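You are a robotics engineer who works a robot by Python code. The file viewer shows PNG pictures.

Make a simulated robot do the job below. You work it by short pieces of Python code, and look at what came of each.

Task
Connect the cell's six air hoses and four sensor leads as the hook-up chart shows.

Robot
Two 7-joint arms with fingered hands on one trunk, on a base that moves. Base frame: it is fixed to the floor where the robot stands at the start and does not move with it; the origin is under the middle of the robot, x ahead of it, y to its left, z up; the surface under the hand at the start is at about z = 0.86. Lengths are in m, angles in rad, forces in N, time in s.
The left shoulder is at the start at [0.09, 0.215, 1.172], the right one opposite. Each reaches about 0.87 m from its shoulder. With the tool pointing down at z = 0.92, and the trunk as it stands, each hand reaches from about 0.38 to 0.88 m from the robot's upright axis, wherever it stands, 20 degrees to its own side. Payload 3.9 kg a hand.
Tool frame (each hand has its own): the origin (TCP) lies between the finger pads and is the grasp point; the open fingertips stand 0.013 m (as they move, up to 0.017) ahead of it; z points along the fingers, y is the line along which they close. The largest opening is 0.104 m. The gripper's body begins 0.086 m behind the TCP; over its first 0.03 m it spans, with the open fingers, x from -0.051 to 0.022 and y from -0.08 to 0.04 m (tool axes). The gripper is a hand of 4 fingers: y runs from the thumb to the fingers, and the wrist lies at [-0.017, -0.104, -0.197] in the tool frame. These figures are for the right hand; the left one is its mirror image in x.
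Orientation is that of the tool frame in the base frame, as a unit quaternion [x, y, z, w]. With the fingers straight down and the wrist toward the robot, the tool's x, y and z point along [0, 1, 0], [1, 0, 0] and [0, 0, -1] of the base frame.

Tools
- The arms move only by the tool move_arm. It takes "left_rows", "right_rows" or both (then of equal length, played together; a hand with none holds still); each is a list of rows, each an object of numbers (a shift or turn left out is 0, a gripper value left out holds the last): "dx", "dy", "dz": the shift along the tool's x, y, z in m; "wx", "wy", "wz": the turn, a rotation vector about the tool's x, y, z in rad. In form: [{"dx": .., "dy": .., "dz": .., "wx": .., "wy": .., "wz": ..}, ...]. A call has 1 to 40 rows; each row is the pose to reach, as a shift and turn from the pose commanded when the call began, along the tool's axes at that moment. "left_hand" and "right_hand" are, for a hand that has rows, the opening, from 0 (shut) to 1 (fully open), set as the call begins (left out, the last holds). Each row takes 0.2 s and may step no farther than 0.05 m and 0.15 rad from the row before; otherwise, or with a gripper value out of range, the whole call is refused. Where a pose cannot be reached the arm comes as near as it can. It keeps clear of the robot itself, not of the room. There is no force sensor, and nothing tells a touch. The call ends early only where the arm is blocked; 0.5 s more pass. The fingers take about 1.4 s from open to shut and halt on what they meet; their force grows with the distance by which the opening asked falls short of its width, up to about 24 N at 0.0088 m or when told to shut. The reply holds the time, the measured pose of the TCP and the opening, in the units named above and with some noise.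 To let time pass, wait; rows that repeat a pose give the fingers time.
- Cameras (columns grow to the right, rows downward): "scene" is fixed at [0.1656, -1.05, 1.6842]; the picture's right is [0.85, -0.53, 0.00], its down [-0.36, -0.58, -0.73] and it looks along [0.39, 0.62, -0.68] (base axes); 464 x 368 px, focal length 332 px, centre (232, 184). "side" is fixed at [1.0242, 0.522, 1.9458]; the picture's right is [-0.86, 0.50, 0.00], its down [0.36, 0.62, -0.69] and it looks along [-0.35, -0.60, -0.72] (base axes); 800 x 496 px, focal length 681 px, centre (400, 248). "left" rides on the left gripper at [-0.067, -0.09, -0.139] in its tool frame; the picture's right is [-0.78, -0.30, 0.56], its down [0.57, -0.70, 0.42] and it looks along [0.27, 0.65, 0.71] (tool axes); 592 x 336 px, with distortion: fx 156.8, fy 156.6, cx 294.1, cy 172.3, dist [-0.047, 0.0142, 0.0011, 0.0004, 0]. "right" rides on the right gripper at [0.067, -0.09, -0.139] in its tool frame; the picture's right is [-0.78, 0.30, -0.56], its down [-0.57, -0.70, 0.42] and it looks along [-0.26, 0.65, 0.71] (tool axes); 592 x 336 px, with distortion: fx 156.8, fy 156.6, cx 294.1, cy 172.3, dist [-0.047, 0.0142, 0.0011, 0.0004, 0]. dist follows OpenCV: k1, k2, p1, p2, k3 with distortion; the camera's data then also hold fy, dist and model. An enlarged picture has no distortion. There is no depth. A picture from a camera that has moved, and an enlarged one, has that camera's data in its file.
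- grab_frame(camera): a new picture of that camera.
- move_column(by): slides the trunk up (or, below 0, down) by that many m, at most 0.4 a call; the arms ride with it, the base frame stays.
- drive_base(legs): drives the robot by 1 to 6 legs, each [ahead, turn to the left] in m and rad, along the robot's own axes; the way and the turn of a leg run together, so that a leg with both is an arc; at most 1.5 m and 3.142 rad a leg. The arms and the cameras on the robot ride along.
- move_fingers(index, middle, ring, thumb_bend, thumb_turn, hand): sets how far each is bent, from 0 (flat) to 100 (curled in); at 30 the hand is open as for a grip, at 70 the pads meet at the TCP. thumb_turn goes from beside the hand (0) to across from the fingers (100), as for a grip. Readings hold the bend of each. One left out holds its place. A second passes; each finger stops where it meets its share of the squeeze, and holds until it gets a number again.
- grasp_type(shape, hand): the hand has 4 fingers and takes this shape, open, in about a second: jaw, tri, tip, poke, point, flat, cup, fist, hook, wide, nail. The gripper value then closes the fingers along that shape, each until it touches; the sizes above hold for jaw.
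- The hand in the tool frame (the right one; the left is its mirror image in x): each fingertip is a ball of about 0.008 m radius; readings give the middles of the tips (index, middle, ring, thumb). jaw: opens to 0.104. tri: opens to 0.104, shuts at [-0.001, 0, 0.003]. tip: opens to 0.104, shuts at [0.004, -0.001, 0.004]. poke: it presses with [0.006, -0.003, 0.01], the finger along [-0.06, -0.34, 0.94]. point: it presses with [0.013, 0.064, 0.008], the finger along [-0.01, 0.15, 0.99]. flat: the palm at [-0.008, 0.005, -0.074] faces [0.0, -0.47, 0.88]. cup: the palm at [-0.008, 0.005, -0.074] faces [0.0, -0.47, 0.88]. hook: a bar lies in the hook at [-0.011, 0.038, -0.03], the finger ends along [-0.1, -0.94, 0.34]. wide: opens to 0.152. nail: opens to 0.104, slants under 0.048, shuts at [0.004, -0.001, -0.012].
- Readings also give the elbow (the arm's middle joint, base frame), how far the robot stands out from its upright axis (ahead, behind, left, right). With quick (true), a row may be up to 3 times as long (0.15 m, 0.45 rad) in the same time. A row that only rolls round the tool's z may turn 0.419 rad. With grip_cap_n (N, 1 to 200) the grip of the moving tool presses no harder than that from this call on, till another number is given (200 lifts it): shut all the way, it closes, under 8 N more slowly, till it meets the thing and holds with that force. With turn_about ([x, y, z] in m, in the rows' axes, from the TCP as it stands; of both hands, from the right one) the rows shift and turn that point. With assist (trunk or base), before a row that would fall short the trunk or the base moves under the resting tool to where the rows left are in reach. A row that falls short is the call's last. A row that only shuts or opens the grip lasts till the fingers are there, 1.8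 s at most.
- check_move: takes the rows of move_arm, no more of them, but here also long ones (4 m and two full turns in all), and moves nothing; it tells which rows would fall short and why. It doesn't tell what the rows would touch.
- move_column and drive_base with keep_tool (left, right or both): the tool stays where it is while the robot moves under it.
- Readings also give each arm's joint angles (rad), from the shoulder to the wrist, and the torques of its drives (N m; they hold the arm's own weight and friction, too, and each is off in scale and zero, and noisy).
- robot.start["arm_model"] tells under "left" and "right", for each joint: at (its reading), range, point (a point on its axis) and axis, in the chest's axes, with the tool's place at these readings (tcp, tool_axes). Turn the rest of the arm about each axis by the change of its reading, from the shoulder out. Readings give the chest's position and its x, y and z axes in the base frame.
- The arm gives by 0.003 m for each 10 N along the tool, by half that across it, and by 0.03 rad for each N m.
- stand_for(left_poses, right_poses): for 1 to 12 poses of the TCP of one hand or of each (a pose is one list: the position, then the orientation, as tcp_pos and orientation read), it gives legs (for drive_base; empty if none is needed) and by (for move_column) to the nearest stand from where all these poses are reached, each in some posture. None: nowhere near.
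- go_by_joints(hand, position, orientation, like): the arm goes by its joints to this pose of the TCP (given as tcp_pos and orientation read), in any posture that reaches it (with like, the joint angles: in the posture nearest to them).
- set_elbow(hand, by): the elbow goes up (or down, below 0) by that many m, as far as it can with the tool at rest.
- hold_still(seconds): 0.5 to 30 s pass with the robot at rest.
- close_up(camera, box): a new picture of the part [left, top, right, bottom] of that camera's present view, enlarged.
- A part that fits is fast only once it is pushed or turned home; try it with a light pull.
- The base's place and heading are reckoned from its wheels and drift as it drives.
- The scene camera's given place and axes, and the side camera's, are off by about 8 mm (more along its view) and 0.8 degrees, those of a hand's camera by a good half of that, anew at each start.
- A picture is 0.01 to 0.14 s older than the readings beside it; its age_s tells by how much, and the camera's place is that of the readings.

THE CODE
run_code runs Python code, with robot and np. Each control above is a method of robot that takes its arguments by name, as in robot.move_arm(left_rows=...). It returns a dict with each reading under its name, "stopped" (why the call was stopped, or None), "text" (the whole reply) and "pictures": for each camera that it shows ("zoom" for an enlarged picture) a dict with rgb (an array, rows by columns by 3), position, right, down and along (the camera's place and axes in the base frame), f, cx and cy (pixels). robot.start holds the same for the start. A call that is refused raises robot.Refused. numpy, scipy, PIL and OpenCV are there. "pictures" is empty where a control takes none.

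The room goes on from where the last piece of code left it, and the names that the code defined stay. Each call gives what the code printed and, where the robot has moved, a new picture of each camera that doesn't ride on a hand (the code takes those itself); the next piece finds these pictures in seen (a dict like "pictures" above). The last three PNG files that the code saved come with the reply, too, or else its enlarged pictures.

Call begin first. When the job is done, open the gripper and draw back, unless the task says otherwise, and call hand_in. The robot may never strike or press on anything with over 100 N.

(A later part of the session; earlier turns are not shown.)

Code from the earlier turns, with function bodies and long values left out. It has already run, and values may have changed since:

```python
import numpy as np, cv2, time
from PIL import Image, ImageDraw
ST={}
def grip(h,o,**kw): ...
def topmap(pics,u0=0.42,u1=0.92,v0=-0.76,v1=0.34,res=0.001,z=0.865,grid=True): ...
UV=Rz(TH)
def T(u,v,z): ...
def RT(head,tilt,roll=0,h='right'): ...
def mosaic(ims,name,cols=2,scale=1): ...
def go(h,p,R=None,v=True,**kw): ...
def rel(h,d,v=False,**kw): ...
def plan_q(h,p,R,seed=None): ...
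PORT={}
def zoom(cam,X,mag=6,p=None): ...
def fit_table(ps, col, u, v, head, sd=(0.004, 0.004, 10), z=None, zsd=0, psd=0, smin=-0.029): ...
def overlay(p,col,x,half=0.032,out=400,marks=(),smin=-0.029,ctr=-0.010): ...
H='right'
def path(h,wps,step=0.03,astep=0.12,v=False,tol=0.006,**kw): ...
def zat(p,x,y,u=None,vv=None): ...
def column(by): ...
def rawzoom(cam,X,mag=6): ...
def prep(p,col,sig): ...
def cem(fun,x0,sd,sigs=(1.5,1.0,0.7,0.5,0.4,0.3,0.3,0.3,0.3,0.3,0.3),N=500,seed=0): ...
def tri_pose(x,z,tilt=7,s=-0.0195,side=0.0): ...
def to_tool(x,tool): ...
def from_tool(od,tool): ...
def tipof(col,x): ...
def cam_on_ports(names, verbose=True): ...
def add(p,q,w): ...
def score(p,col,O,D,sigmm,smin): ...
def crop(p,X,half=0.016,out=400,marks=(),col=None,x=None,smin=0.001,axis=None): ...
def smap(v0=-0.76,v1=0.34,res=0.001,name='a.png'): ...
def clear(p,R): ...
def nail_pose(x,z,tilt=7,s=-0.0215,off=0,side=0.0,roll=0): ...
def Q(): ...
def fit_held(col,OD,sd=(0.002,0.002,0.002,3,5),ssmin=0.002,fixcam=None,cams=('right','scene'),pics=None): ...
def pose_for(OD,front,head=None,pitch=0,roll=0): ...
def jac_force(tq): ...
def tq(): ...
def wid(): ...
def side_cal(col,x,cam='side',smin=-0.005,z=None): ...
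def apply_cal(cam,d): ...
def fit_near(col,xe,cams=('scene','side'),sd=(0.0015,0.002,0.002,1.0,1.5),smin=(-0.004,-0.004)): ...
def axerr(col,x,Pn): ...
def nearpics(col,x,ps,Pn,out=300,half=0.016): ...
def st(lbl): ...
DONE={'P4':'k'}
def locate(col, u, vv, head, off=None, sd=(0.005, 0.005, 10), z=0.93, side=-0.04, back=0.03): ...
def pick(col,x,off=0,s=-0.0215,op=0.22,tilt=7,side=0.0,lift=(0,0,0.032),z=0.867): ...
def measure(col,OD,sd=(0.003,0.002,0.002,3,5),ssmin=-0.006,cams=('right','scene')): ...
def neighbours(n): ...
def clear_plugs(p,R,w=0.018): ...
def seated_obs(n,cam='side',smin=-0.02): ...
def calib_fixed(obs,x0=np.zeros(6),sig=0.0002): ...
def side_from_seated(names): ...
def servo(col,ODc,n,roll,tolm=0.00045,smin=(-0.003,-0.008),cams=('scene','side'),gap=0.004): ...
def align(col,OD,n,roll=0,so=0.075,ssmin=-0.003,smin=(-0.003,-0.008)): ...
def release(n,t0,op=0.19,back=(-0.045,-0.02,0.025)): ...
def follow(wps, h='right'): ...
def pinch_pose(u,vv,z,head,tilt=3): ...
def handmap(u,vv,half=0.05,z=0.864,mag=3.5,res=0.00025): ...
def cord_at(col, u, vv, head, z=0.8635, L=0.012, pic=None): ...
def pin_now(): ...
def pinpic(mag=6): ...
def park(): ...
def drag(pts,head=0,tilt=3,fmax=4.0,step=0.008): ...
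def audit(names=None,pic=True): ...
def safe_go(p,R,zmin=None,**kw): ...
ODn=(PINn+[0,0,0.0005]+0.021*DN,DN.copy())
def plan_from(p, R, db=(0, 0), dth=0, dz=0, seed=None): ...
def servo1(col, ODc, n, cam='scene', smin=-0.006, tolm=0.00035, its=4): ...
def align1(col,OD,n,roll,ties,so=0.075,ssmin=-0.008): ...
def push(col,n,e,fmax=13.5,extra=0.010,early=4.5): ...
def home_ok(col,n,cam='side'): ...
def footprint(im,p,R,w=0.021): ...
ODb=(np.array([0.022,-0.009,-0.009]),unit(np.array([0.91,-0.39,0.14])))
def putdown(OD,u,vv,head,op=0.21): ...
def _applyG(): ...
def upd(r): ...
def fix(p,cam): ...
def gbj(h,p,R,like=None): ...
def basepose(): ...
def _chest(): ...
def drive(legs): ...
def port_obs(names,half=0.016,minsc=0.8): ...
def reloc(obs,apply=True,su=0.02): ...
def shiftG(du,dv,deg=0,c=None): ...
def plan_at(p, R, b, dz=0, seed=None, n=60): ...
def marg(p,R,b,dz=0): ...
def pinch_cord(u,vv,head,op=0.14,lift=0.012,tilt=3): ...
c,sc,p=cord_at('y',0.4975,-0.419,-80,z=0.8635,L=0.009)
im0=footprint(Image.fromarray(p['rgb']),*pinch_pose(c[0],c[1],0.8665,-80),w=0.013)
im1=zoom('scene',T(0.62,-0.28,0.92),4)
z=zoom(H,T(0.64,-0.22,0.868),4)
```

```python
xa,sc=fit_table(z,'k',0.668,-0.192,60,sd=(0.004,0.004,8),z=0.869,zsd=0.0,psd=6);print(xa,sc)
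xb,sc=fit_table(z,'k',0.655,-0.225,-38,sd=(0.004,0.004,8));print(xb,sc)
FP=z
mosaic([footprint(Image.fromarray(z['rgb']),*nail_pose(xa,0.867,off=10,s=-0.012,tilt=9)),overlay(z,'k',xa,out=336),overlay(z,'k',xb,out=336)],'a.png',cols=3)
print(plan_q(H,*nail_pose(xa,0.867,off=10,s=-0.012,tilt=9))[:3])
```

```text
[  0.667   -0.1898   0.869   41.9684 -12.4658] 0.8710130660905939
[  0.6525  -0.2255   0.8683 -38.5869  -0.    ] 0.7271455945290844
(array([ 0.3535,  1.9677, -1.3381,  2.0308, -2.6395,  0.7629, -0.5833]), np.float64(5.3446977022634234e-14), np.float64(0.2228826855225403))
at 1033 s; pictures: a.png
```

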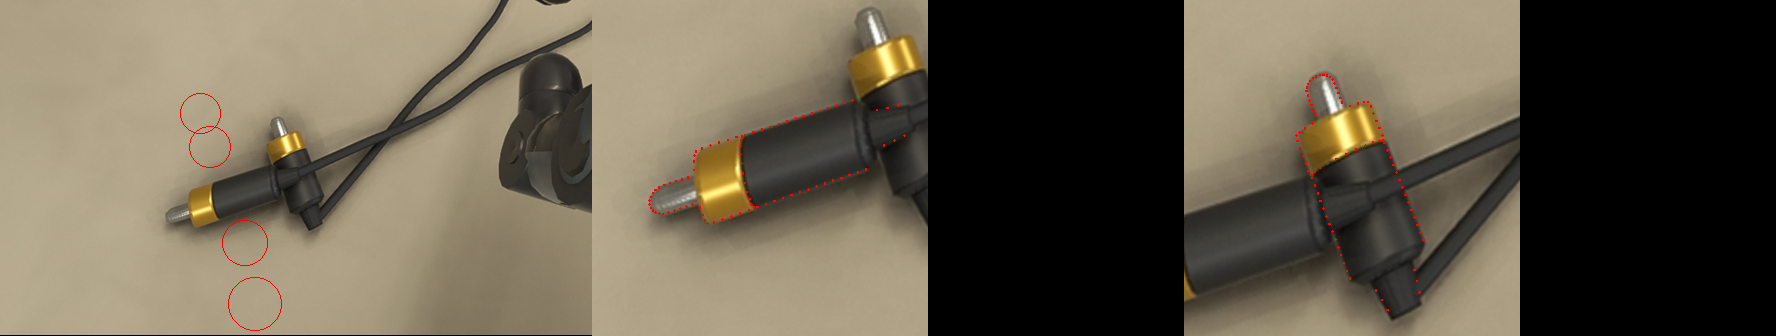

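```python
print(plan_q(H,*nail_pose(xa,0.872,off=10,s=-0.02,tilt=-3))[:3])
grip(H,0.21);go(H,*nail_pose(xa,0.93,off=10,s=-0.03,tilt=3,side=-0.02),v=False)
z1=zoom(H,UV@xa[:3],5);xa,sc=fit_table(z1,'k',xa[0],xa[1],xa[3],sd=(0.003,0.003,5),z=0.869,psd=8);print(xa,sc)
OD=pick('k',xa,off=10,tilt=-2,s=-0.0203,op=0.21,z=0.872)
print(OD,Q())
if OD is not None:
    OD0=OD;im0=pinpic(4)
    mosaic([overlay(z1,'k',xa,out=336),im0],'a.png')
```

```text
(array([ 0.4282,  1.954 , -1.3466,  1.9824, -2.3862,  0.886 , -0.923 ]), np.float64(8.894958324991673e-15), np.float64(0.4761428001589718))
[  0.6672  -0.1893   0.869   42.8825 -12.4935] 0.823392453769614
pick: Fz -1.6 ez 0.0016 widths 0.0104 0.0091 0.0063
(array([ 0.0239, -0.0063, -0.0097]), array([ 0.9574, -0.2601,  0.1251])) [ 0.56  2.07 -1.45  2.05 -2.35  0.85 -0.98]
at 1042 s; pictures: scene, side, a.png
```

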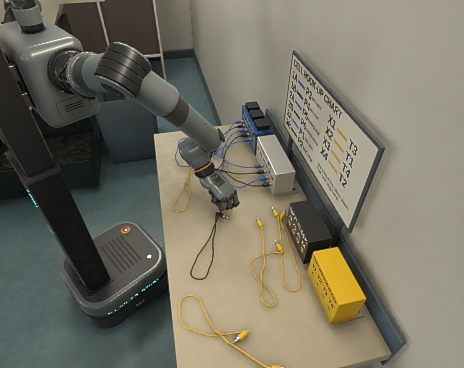

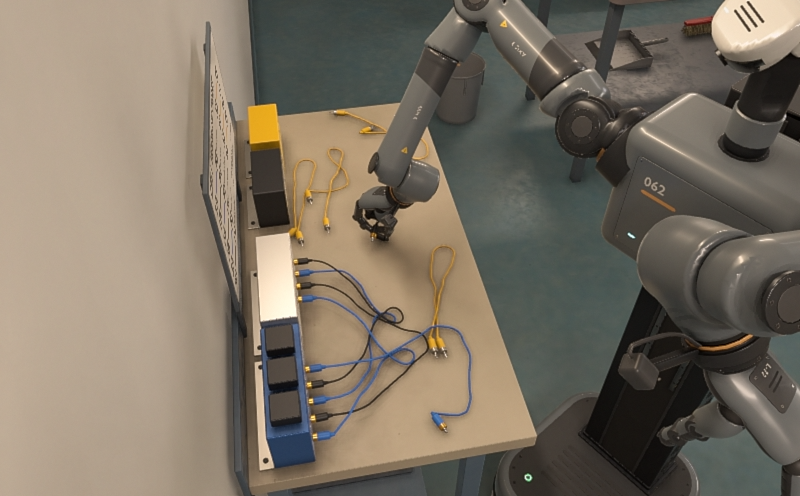

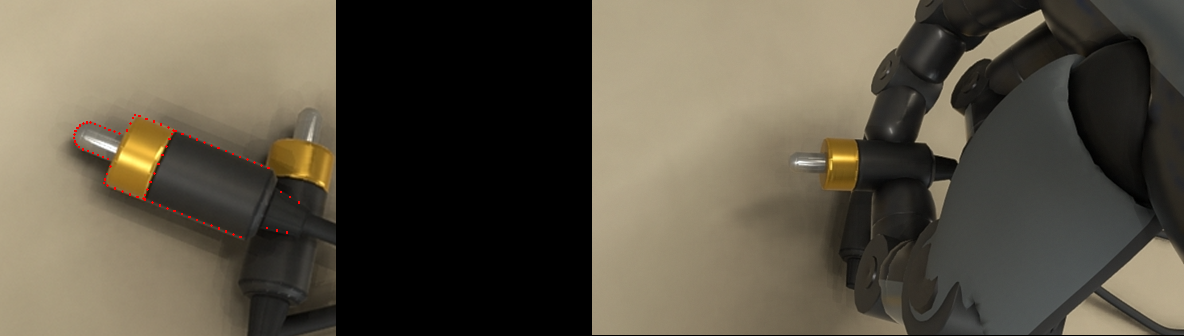

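```python
path(H,[pose_for(OD0,[0.66,-0.17,0.925],40),pose_for(OD0,[0.65,-0.11,0.925],0)],step=0.015,astep=0.08)
OD,ims=measure('k',ODb,ssmin=-0.006,sd=(0.003,0.003,0.003,6,5),cams=('right','scene'));mosaic(ims,'a.png',cols=4);print(Q())
print(clear(*pose_for(OD,PORT['3B'],roll=25)),clear_plugs(*pose_for(OD,PORT['3B'],roll=25)))
```

```text
held [ 0.6499 -0.108   0.9224  4.8251 -9.0435] 0.84 (array([ 0.0224, -0.0086, -0.0068]), array([ 0.9008, -0.3336,  0.2781])) 0.0057
[ 0.7   1.8  -1.31  2.02 -1.92  1.49 -0.18]
(0.0029, 6) (0.0043, 22, '3A')
at 1046 s; pictures: scene, side, a.png
```

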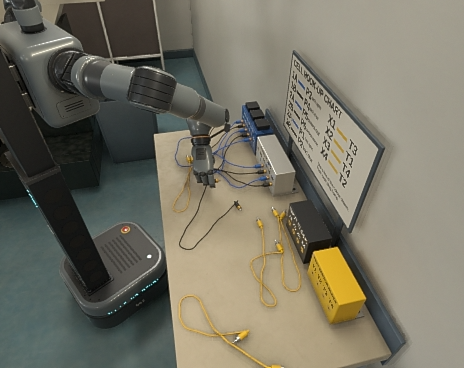

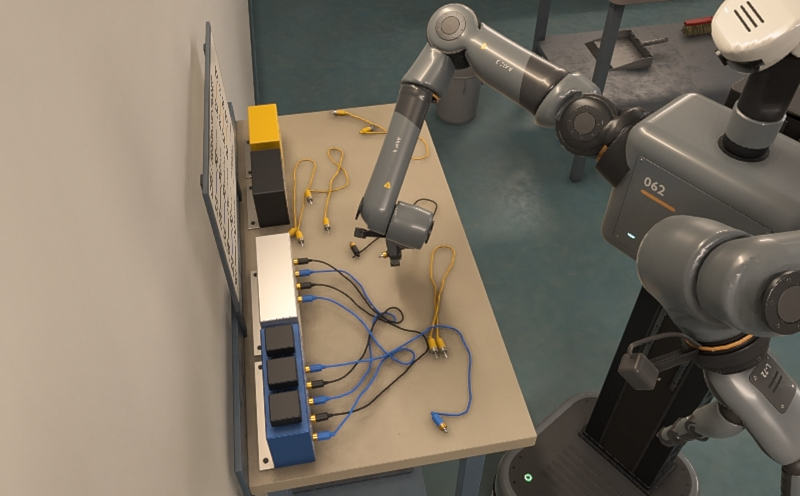

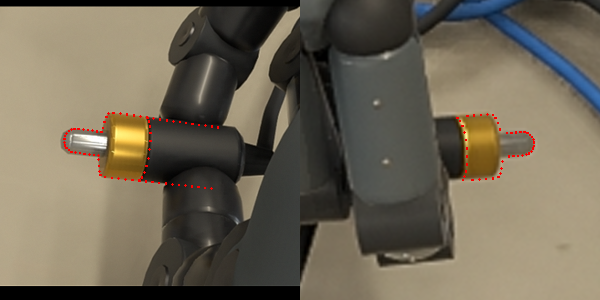

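```python
putdown(OD,0.645,-0.125,5)
x1,z1=locate('k',0.645,-0.125,5,off=10,back=0.01,side=-0.02,sd=(0.005,0.005,12))
FP=z1;im0=footprint(Image.fromarray(z1['rgb']),*nail_pose(x1,0.867,off=10,s=-0.021,tilt=9))
mosaic([im0,overlay(z1,'k',x1,out=336)],'a.png')
```

```text
down at 0.8685 [ 0.  -0.2 -0.4]
located [ 0.6454 -0.1276  0.8683 -3.3651  0.    ] 0.87 [ 0.65  2.   -1.39  2.22 -2.19  1.28 -0.28]
at 1055 s; pictures: scene, side, a.png
```

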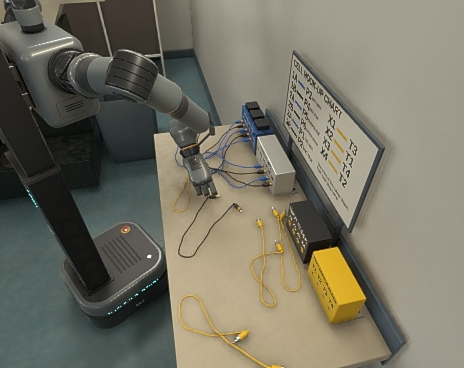

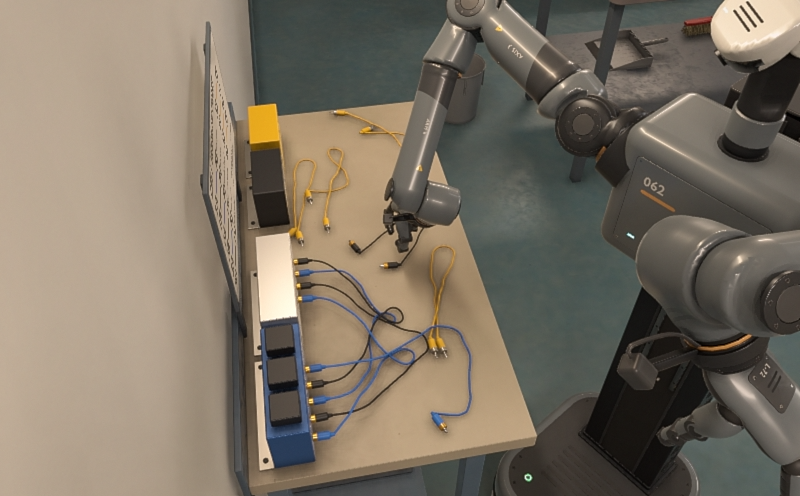

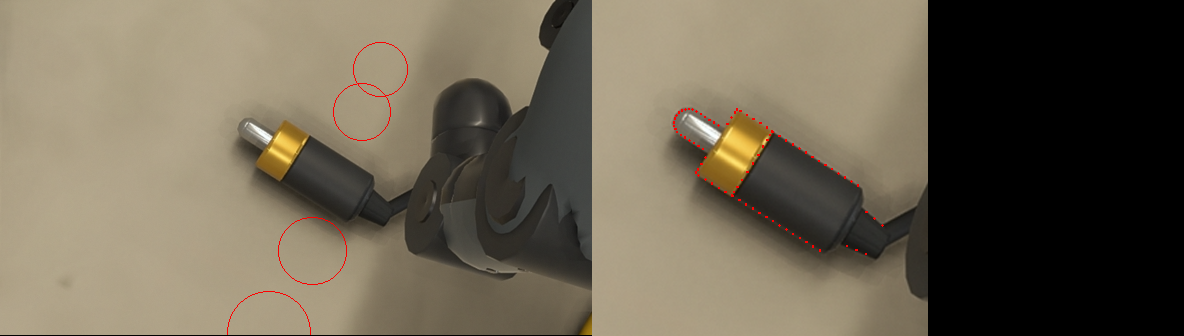

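```python
D0=dict(DONE);DONE['3B']='k'
for r in (-20,-24): print('P2',r,clear(*pose_for(ODn,PORT['P2'],roll=r)),clear_plugs(*pose_for(ODn,PORT['P2'],roll=r)))
DONE['P2']='k'
for r in (-20,-24): print('P1',r,clear(*pose_for(ODn,PORT['P1'],roll=r)),clear_plugs(*pose_for(ODn,PORT['P1'],roll=r)))
DONE.clear();DONE.update({'3B':'k'})
for r in (-20,-24): print('P1 vs 3B',r,clear_plugs(*pose_for(ODn,PORT['P1'],roll=r)),clear_plugs(*pose_for(ODn,PORT['P1'],roll=r),w=0.03))
DONE.clear();DONE.update({'P1':'b'})
for r in (25,): print('3B vs P1',r,clear_plugs(*pose_for(ODn,PORT['3B'],roll=r)),clear_plugs(*pose_for(ODn,PORT['3B'],roll=r),w=0.03))
DONE.clear();DONE.update(D0)
OD=pick('k',x1,off=10,tilt=9,s=-0.021,op=0.21)
if OD is not None:
    OD0=OD
    path(H,[pose_for(OD0,[0.65,-0.10,0.95],0),pose_for(OD0,[0.69,0.0,0.97],0),pose_for(OD0,[0.735,0.09,0.94],0,roll=25)],step=0.015,astep=0.08)
    OD,ims=measure('k',OD,ssmin=-0.004,sd=(0.003,0.003,0.003,6,5),cams=('right','scene','side'));mosaic(ims,'a.png',cols=4);print(Q())
    print(clear(*pose_for(OD,PORT['3B'],roll=25)),clear_plugs(*pose_for(OD,PORT['3B'],roll=25)))
```

```text
P2 -20 (0.0015, 10) (-0.0003, 1, 'P3')
P2 -24 (0.0015, 10) (0.002, 1, 'P3')
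P1 -20 (0.0015, 10) (-0.0003, 1, 'P2')
P1 -24 (0.0015, 10) (0.0004, 8, '3B')
P1 vs 3B -20 (0.0028, 7, '3B') (-0.0018, 7, '3B')
P1 vs 3B -24 (0.0004, 8, '3B') (-0.0031, 7, '3B')
3B vs P1 25 (-0.0022, 2, 'P1') (-0.0055, 2, 'P1')
pick: Fz -2.1 ez 0.0023 widths 0.0119 0.0086 0.0054
held [0.7343 0.0927 0.9394 3.1363 0.162 ] 0.85 (array([ 0.024 , -0.0086, -0.0082]), array([ 0.9398, -0.3099,  0.1442])) 0.0057
[ 0.86  1.45 -1.18  1.72 -1.67  1.42 -0.26]
(0.0027, 8) (0.005, 22, '3A')
at 1067 s; pictures: scene, side, a.png
```

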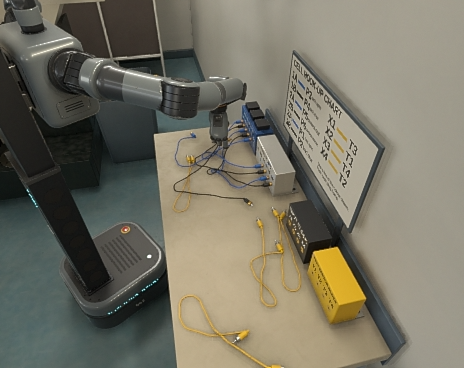

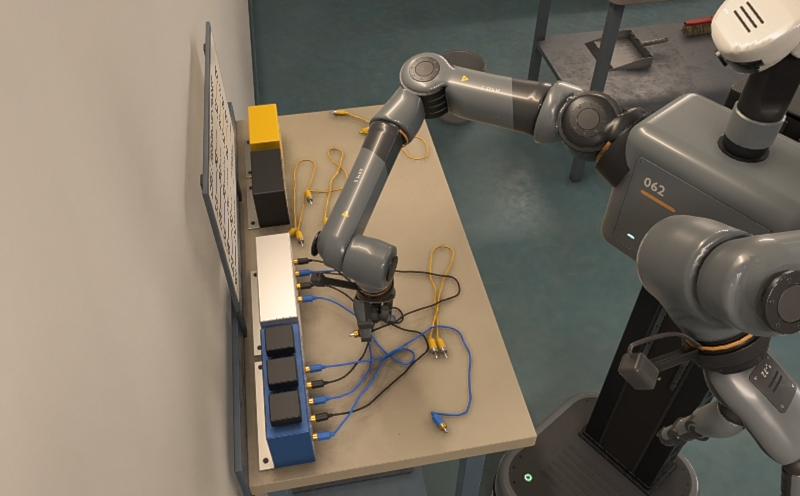

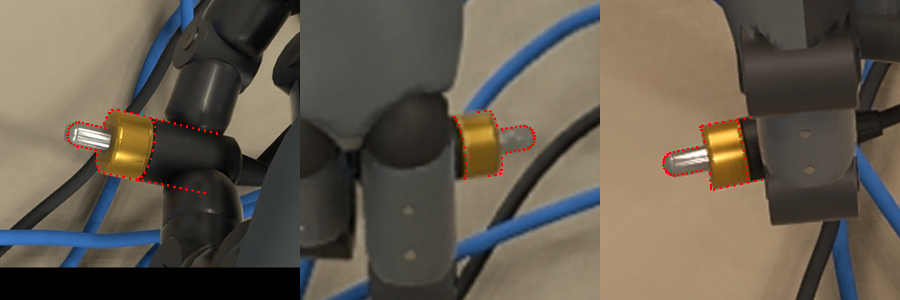

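```python
ODc,e=align('k',OD,'3B',roll=25,so=0.06)
t0=None
if np.hypot(*e[1:])<0.0006:
    t0=push('k','3B',e)
    if t0 is not None: print(home_ok('k','3B'))
```

```text
clear (0.0027, 8) (0.005, 22, '3A')
standoff [ 0.768   0.0935  0.9009  0.9066 -0.8882] 0.8 (array([ 0.0238, -0.0085, -0.0077]), array([ 0.9369, -0.3093,  0.1633])) 0.0057 [ 0.87  1.33 -1.22  1.52 -1.7   1.37 -0.3 ]
near [1.1 0.8] [0.8, 0.86] [-4.27 -0.89 -0.48]
near [0.7 1. ] [0.8, 0.87] [-4.11  0.06  0.73]
near [1.8 1.5] [0.79, 0.86] [-4.01  0.11  0.78]
near [1.5 1.3] [0.8, 0.87] [-3.96  0.4  -0.4 ]
near [1.3 1.2] [0.8, 0.87] [-3.99  0.25 -0.47]
near [2.2 1.3] [0.81, 0.86] [-4.31 -0.14 -0.04]
push -2:0.1 -0:-0.1 2:1.7 4:3.2 6:4.0 8:5.3 10:7.8 12:9.4 14:7.3 16:9.0 18:11.6 19:13.4 F [13.4 -0.6  1.7] [-0.0086 -0.0008 -0.0013] 0.0035
collar vs port [0.73 0.01 0.03] 0.62
True
at 1081 s; pictures: scene, side, a.png, b.png
```

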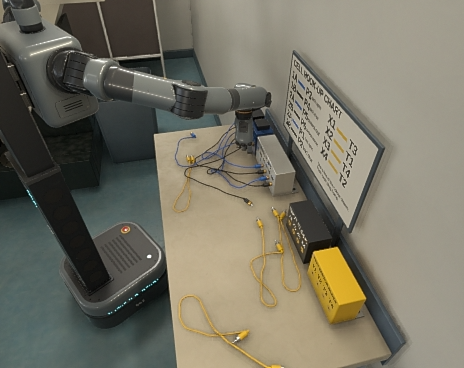

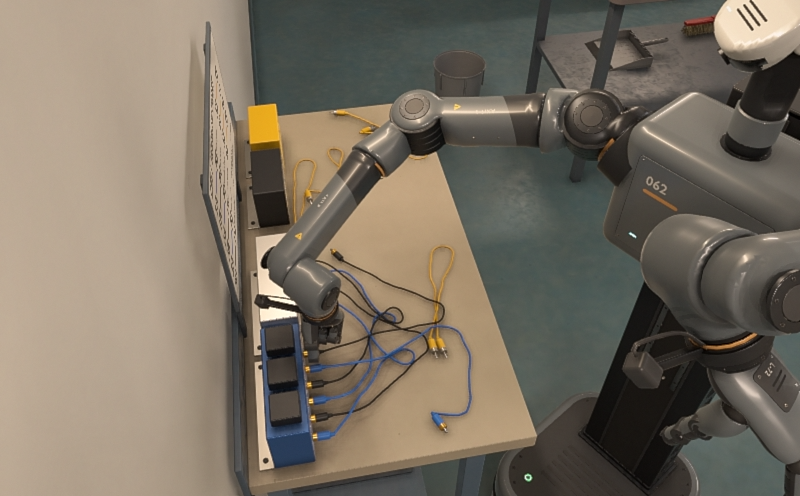

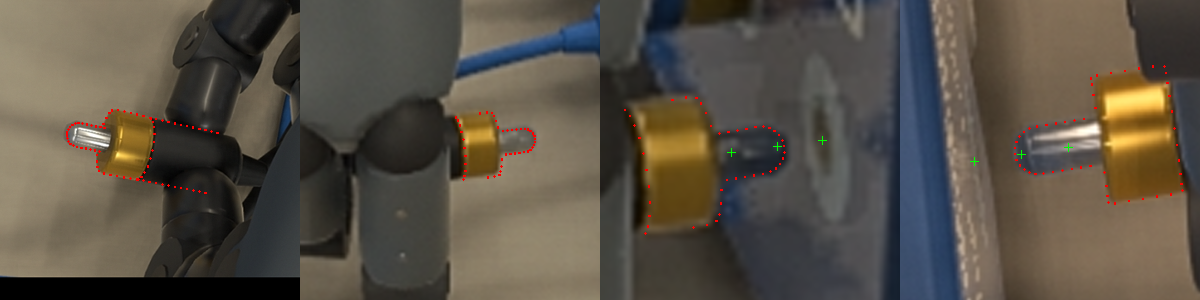

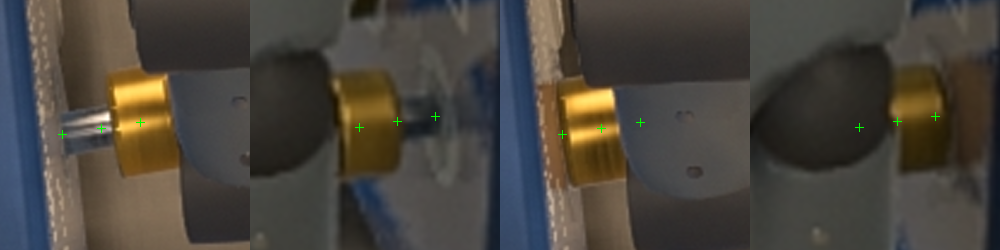

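```python
release('3B',t0);DONE['3B']='k'
path(H,[(T(0.70,0.0,1.02),RT(0,8,0)),(T(0.74,-0.32,1.06),RT(-5,10,0))],step=0.03);smap(-0.40,0.32,0.0007)
```

```text
pull [4.8, 2.9, 1.1, -1.6]
at 1092 s; pictures: scene, side, c.png, a.png
```

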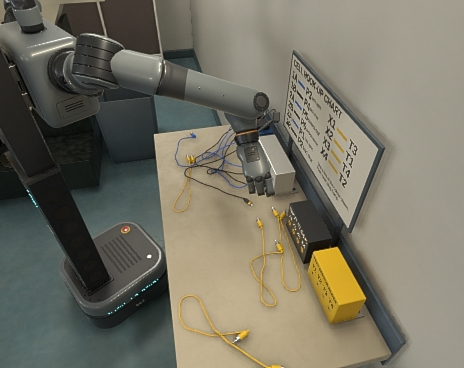

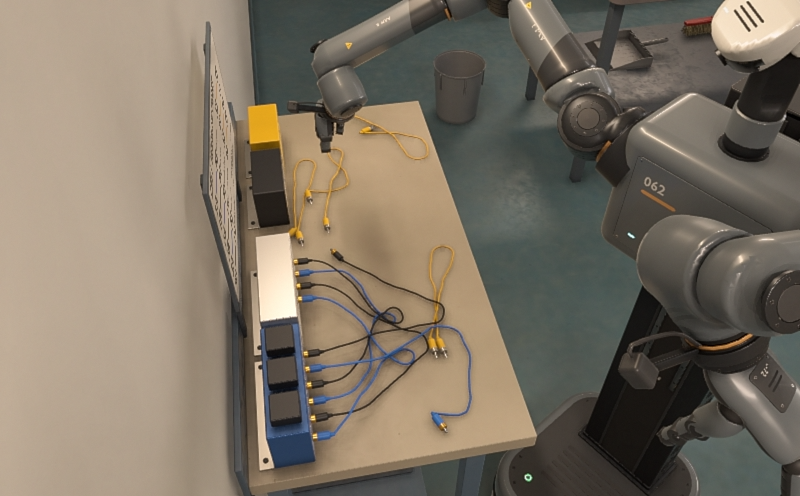

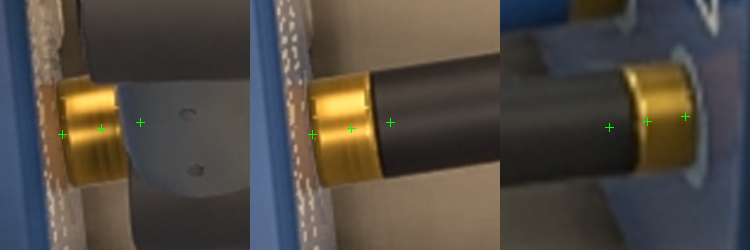

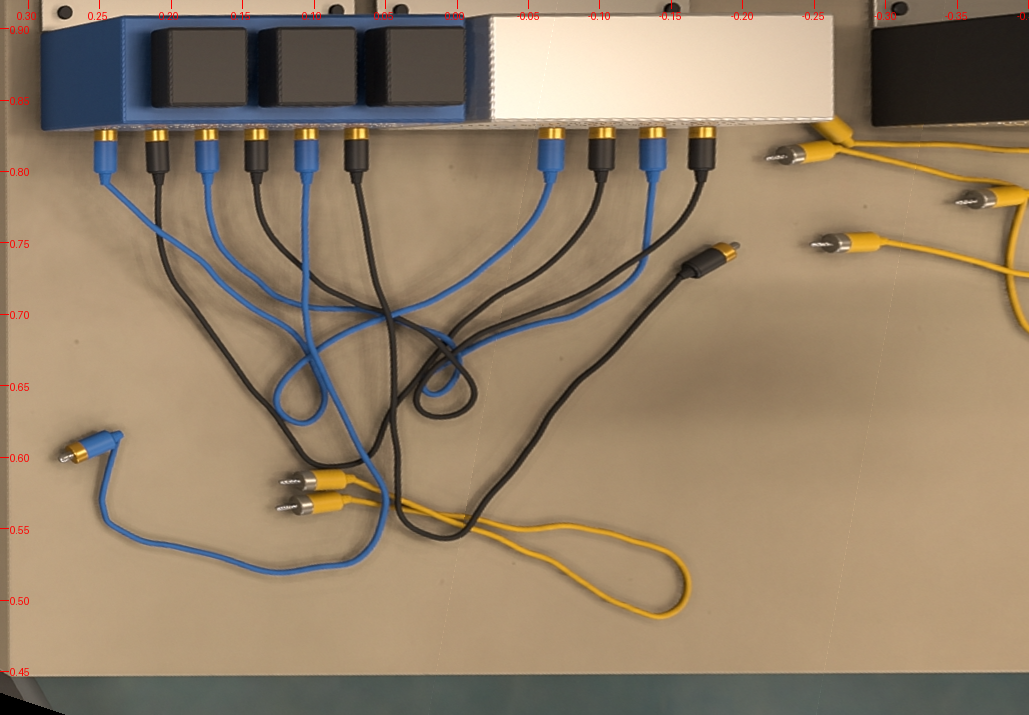

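```python
print([(hd,float(marg(*pinch_pose(0.515,-0.163,0.867,hd),basepose())),float(marg(*pinch_pose(0.50,-0.42,0.88,hd),basepose()))) for hd in (0,-20,-40)])
grip(H,0.14)
path(H,[(T(0.62,-0.25,1.0),RT(-10,6)),pinch_pose(0.51,-0.175,0.93,-10,6)],step=0.03)
c,sc,p=cord_at('y',0.510,-0.162,-5,z=0.8635,L=0.009);print(c,sc)
FP=p;im0=footprint(Image.fromarray(p['rgb']),*pinch_pose(c[0],c[1],0.8665,-10),w=0.013)
pinch_cord(c[0],c[1],-10,op=0.125,tilt=4,lift=0.015)
im1=pinpic(3)
drag([(0.505,-0.22,0.885),(0.50,-0.28,0.885)],head=-10,tilt=4,step=0.01,fmax=5)
mosaic([im0,im1,zoom('side',T(0.56,0.0,0.87),4)],'a.png',cols=3,scale=0.8)
```

```text
[(0, 0.25, 0.46), (-20, 0.37, 0.48), (-40, 0.48, 0.52)]
[ 0.5097 -0.1657  0.8635] 0.9870682323680204
Fz -3.3144080408072853 [ 0.0004 -0.0011  0.0013]
width 0.0017 [ 0.0086  0.0048 -0.0126  0.0009 -0.0098 -0.0138]
width 0.0001 [ 0.0072  0.0036 -0.0112  0.0014 -0.0093 -0.0132]
(0.505, -0.22, 0.885) dF [-0.  -1.8 -2.5] err [-0.7 -2.3  1.6] [ 0.58  2.07 -1.66  2.23 -2.18  1.1  -0.15]
(0.5, -0.28, 0.885) dF [ 0.4 -2.2 -3.6] err [-1.3 -0.1  1.5] [ 0.59  2.14 -1.79  2.15 -2.21  0.94 -0.24]
at 1105 s; pictures: scene, side, a.png
```

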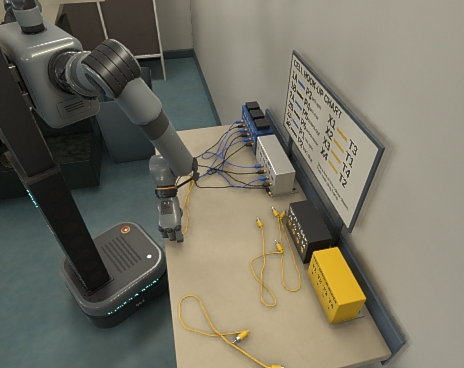

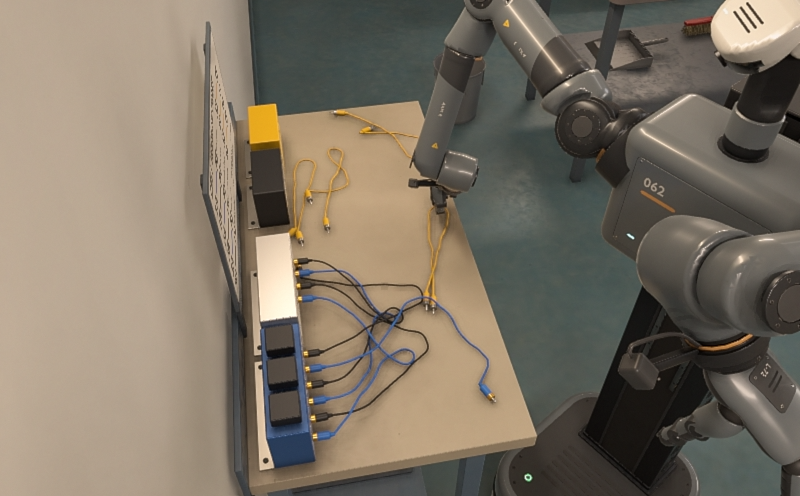

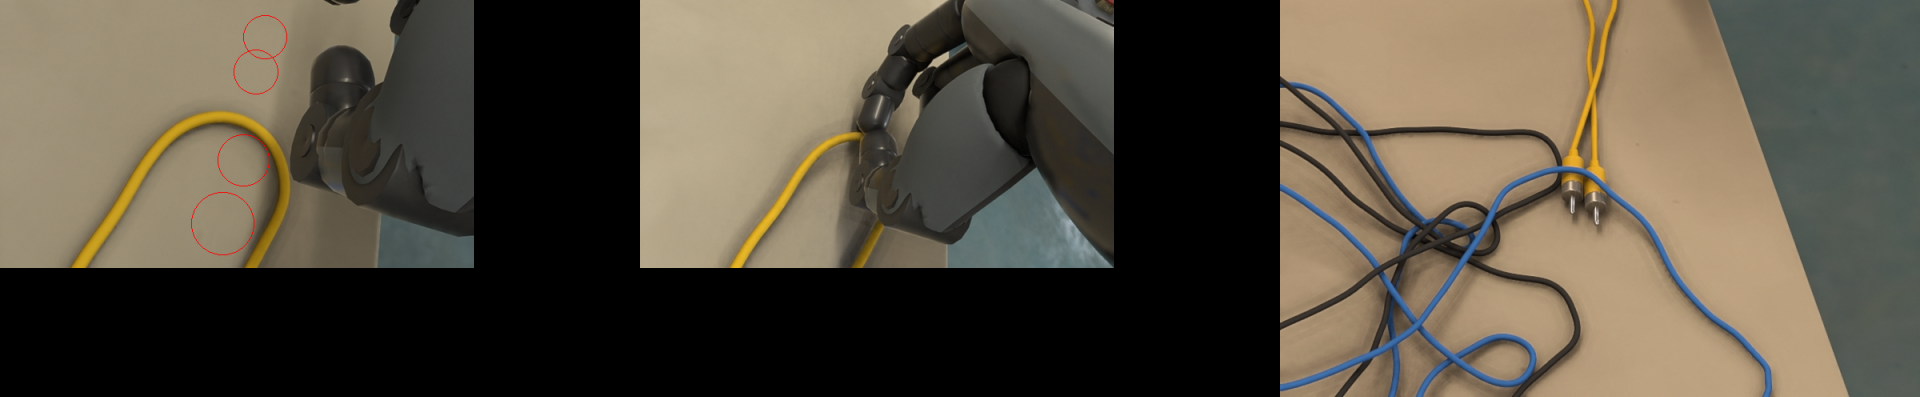

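```python
drag([(0.50,-0.33,0.885),(0.505,-0.38,0.885)],head=-10,tilt=4,step=0.01,fmax=6)
mosaic([zoom('side',T(0.56,-0.03,0.87),4)],'a.png',cols=3)
```

```text
(0.5, -0.33, 0.885) dF [ 0.4 -1.3 -0.9] err [-0.6 -0.6  2.1] [ 0.54  2.17 -1.82  2.04 -2.18  0.79 -0.33]
(0.505, -0.38, 0.885) dF [ 0.8 -2.8 -4.2] err [-0.5 -2.   1.1] [ 0.49  2.16 -1.85  1.88 -2.11  0.65 -0.45]
at 1108 s; pictures: scene, side, a.png
```

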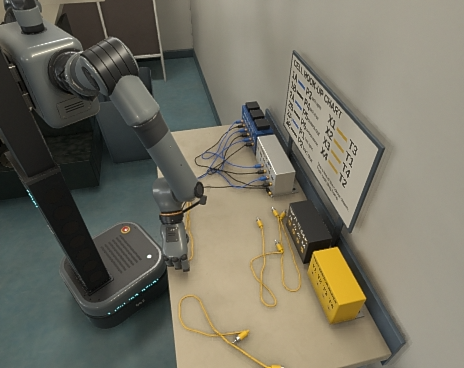

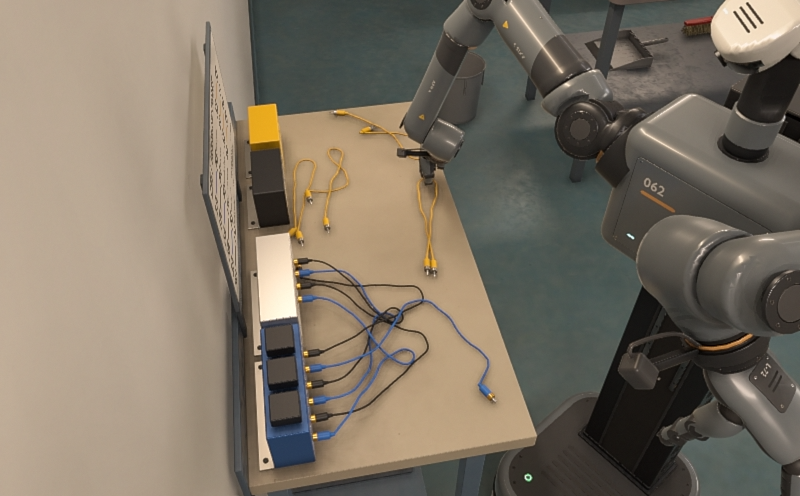

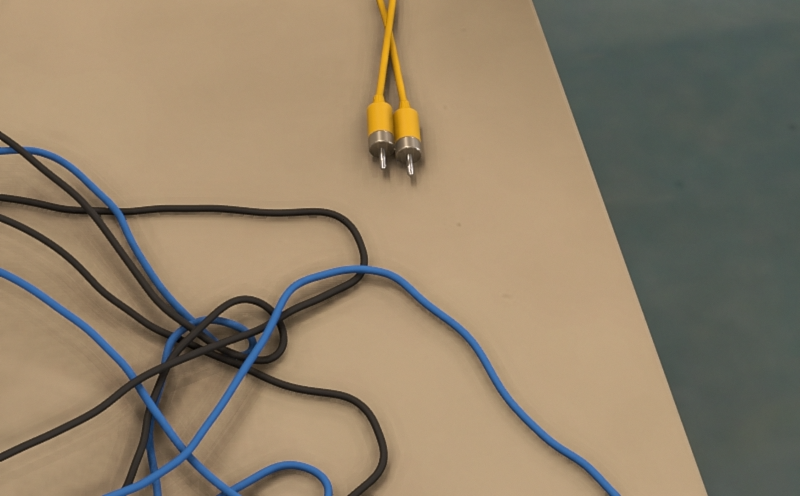

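```python
drag([(0.505,-0.415,0.88),(0.505,-0.418,0.870)],head=-10,tilt=4,step=0.01,fmax=6)
grip(H,0.16,grip_cap_n=5);rel(H,[0,0,0.015],step=0.005);rel(H,[0,0,0.05])
path(H,[(T(0.60,-0.25,0.98),RT(-10,6)),(T(0.645,-0.115,0.965),RT(-10,6))],step=0.03)
z=zoom(H,T(0.72,-0.09,0.868),3)
topmap([z],u0=0.55,u1=0.85,v0=-0.22,v1=0.03,res=0.0004,z=0.864).save('a.png')
```

```text
(0.505, -0.415, 0.88) dF [-0.3 -0.1  1.1] err [-0.4 -1.   0.5] [ 0.46  2.12 -1.88  1.77 -2.05  0.55 -0.52]
(0.505, -0.418, 0.87) dF [ 0.3 -0.3  0.6] err [-0.2 -1.3  1.2] [ 0.45  2.08 -1.89  1.74 -2.06  0.54 -0.49]
at 1116 s; pictures: scene, side, a.png
```

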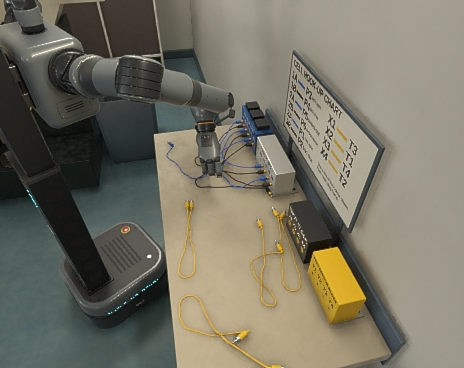

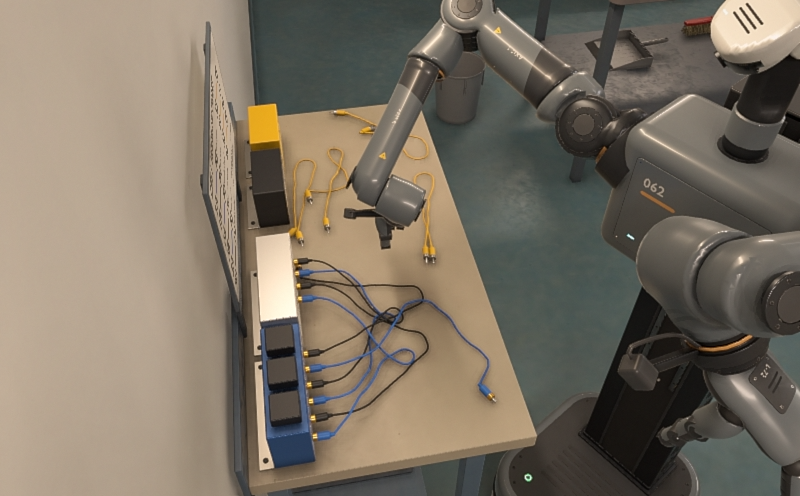

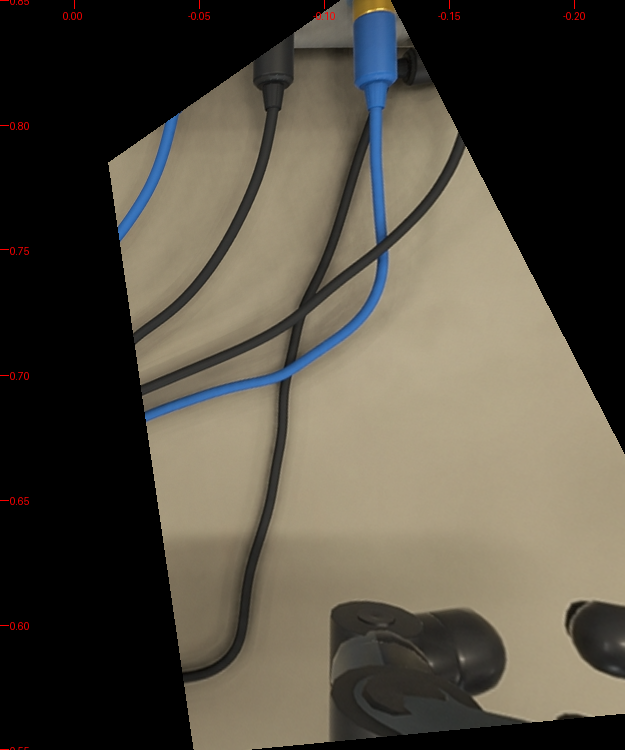

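```python
c,sc,p=cord_at('k',0.657,-0.080,-10,z=0.8635,L=0.009);print(c,sc)
pinch_cord(c[0],c[1],-12,op=0.13,tilt=4,lift=0.006)
drag([(0.62,-0.083,0.874),(0.58,-0.087,0.876)],head=-12,tilt=4,step=0.008,fmax=5)
im1=zoom('scene',T(0.72,-0.09,0.87),5)
drag([(0.54,-0.09,0.88),(0.50,-0.092,0.885)],head=-12,tilt=4,step=0.008,fmax=5)
mosaic([im1,zoom('scene',T(0.70,-0.09,0.87),5)],'a.png',cols=3)
```

```text
[ 0.6571 -0.0792  0.8635] 0.9848928837215198
Fz -2.627613061196598 [-0.     -0.0009  0.0021]
width 0.0 [ 0.0082  0.005  -0.0125  0.0006 -0.0097 -0.0132]
width 0.0 [ 0.0064  0.003  -0.0124  0.0011 -0.0082 -0.0122]
(0.62, -0.083, 0.874) dF [-0.6 -0.5 -1.8] err [-0.3 -1.5 -0.5] [ 0.65  1.63 -1.32  1.94 -1.97  1.5  -0.17]
(0.58, -0.087, 0.876) dF [-0.4 -0.6 -0.7] err [-0.1 -0.3 -0.7] [ 0.61  1.67 -1.34  2.06 -2.    1.49 -0.08]
(0.54, -0.09, 0.88) dF [-0.6 -0.5 -0.8] err [-0.2 -1.2  0.5] [ 0.58  1.72 -1.35  2.19 -2.03  1.48  0.01]
(0.5, -0.092, 0.885) dF [-4.2 -2.2 -2.2] err [2.7 0.3 1.2] [ 0.54  1.74 -1.37  2.3  -2.08  1.48  0.11]
at 1129 s; pictures: scene, side, a.png
```

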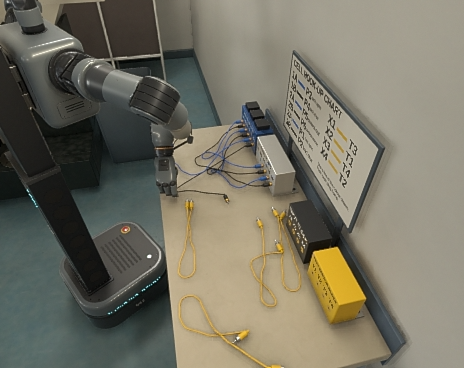

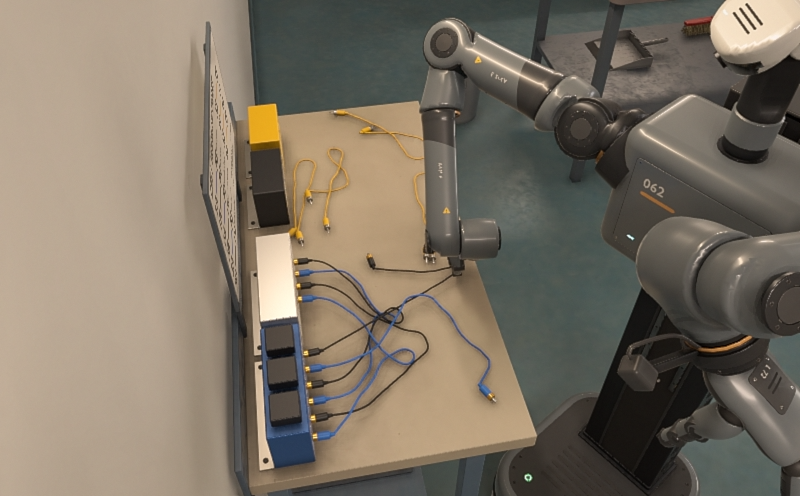

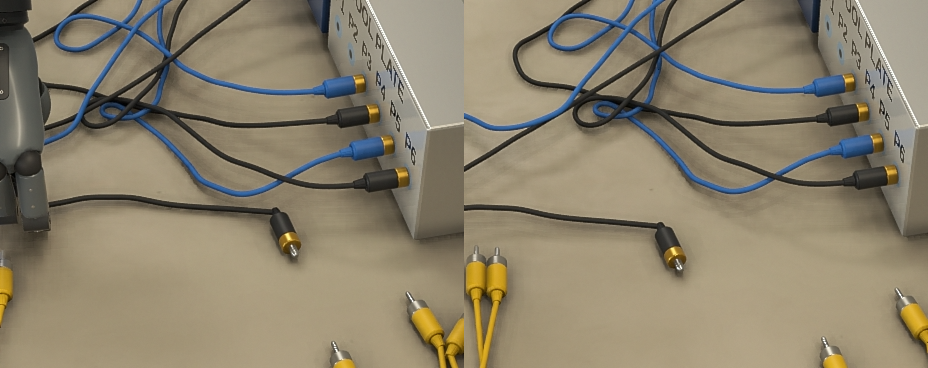

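```python
drag([(0.515,-0.075,0.872)],head=-12,tilt=4,step=0.008,fmax=9)
grip(H,0.16,grip_cap_n=5);rel(H,[0,0,0.015],step=0.005);rel(H,[0,0,0.05])
path(H,[(T(0.60,-0.2,0.99),RT(-50,8))],step=0.03)
audit()
```

```text
(0.515, -0.075, 0.872) dF [3.6 2.5 1.1] err [-0.1 -1.4  0.9] [ 0.56  1.65 -1.35  2.23 -2.06  1.52  0.1 ]
P4 [-0.07  0.03 -0.03] 0.78
1B [-0.25 -0.56  0.32] 0.77
P5 [-0.16 -0.35  0.31] 0.8
2A [ 0.15 -0.38  0.24] 0.81
P6 [-0.09  0.01 -0.01] 0.81
2B [ 0.16 -0.06  0.04] 0.78
P3 [-0.13  0.01 -0.01] 0.81
1A [ 0.06  0.02 -0.01] 0.83
3A [ 0.18 -0.12  0.09] 0.81
3B [-0.39 -0.66  0.45] 0.77
at 1134 s; pictures: scene, side, a.png
```

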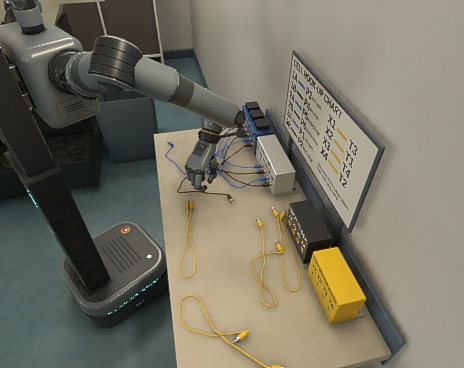

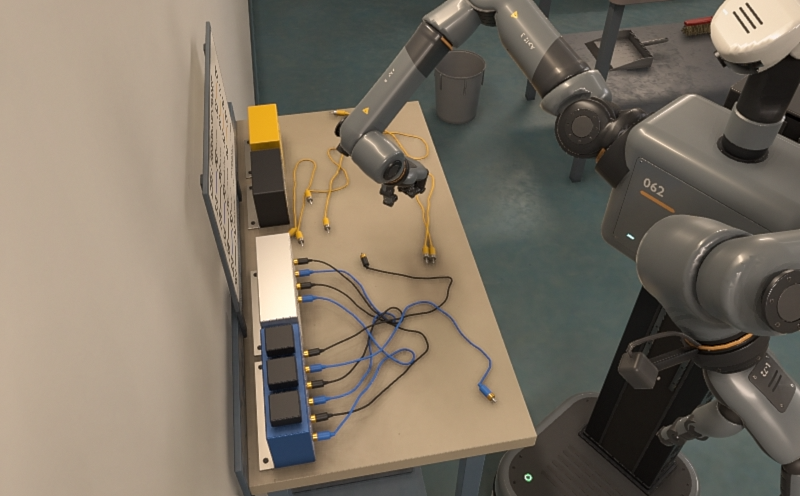

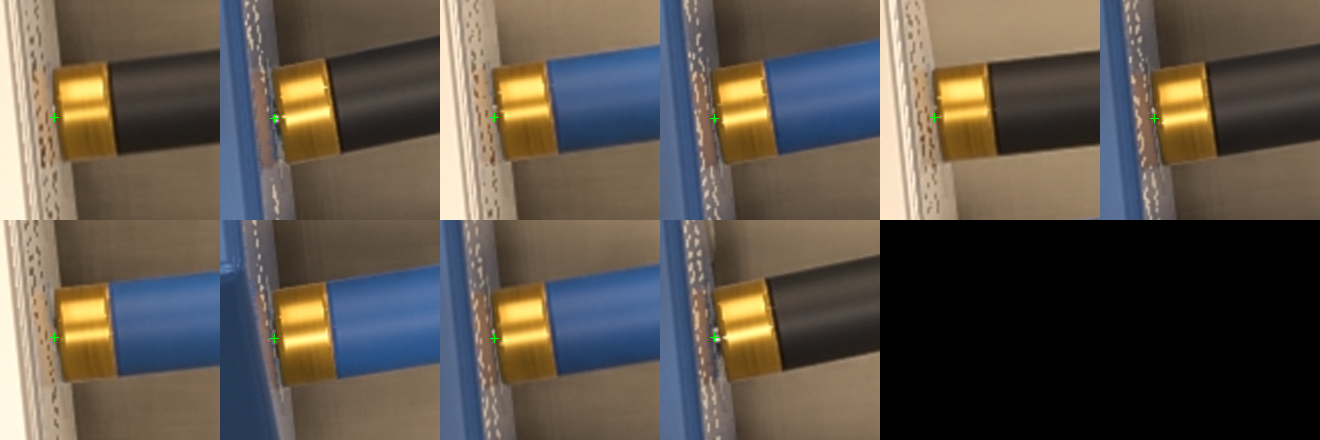

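```python
grip(H,0.21)
x1,z1=locate('k',0.69,-0.157,-70,off=10,back=0.02,side=-0.025,sd=(0.008,0.008,12),z=0.94)
z2=zoom(H,T(x1[0]+0.01,x1[1]+0.02,0.868),3)
FP=z2;im0=footprint(Image.fromarray(z2['rgb']),*nail_pose(x1,0.867,off=8,s=-0.021,tilt=9))
mosaic([im0,overlay(z1,'k',x1,out=336)],'a.png');print(clear(*nail_pose(x1,0.867,off=8,s=-0.021,tilt=9)))
```

```text
located [  0.6833  -0.1642   0.8683 -82.6875   0.    ] 0.83 [ 0.74  1.7  -1.33  1.58 -1.39  1.63  0.3 ]
(0.0493, 19)
at 1136 s; pictures: scene, side, a.png
```

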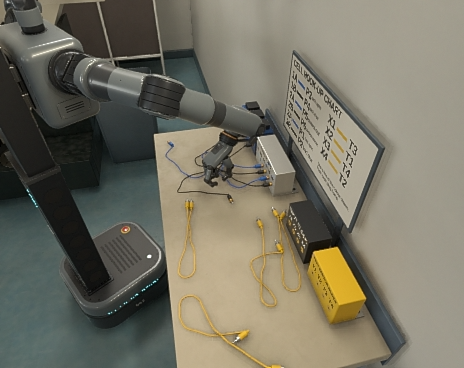

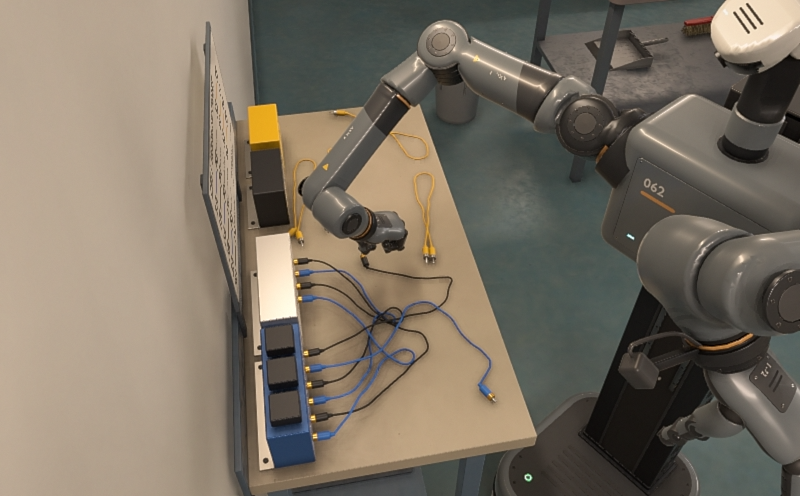

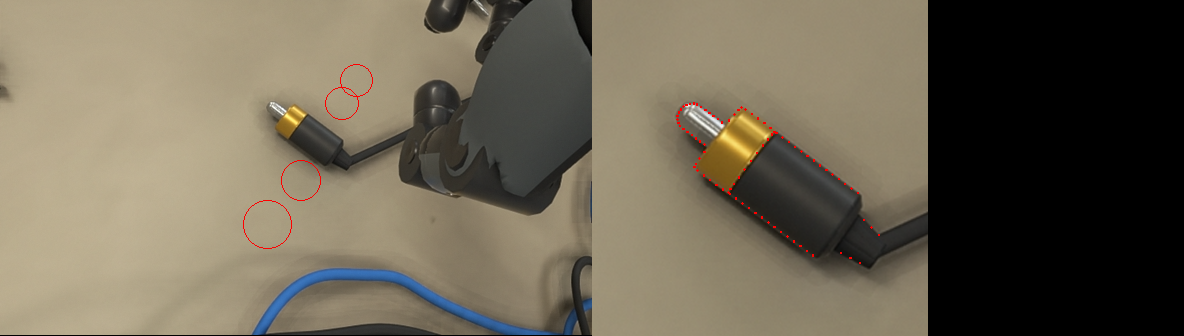

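```python
OD=pick('k',x1,off=10,tilt=9,s=-0.021,op=0.21)
if OD is not None:
    OD0=OD
    path(H,[pose_for(OD0,[0.67,-0.13,0.94],-70),pose_for(OD0,[0.69,-0.06,0.96],-10),pose_for(OD0,[0.725,-0.005,0.925],0,roll=-24)],step=0.015,astep=0.08)
    OD,ims=measure('k',OD,ssmin=-0.008,sd=(0.003,0.003,0.003,6,5));mosaic(ims,'a.png',cols=4);print(Q())
    print(clear(*pose_for(OD,PORT['P2'],roll=-24)),clear_plugs(*pose_for(OD,PORT['P2'],roll=-24)))
```

```text
pick: Fz -3.4 ez 0.0010 widths 0.0123 0.0085 0.0064
held [ 0.7244 -0.0065  0.9233 -0.9073 -3.5965] 0.87 (array([ 0.024 , -0.0074, -0.0072]), array([ 0.9439, -0.2726,  0.1864])) 0.0069
[ 1.11  1.16 -1.62  1.5  -1.96  2.   -0.1 ]
(0.0052, 10) (0.0031, 1, 'P3')
at 1150 s; pictures: scene, side, a.png
```

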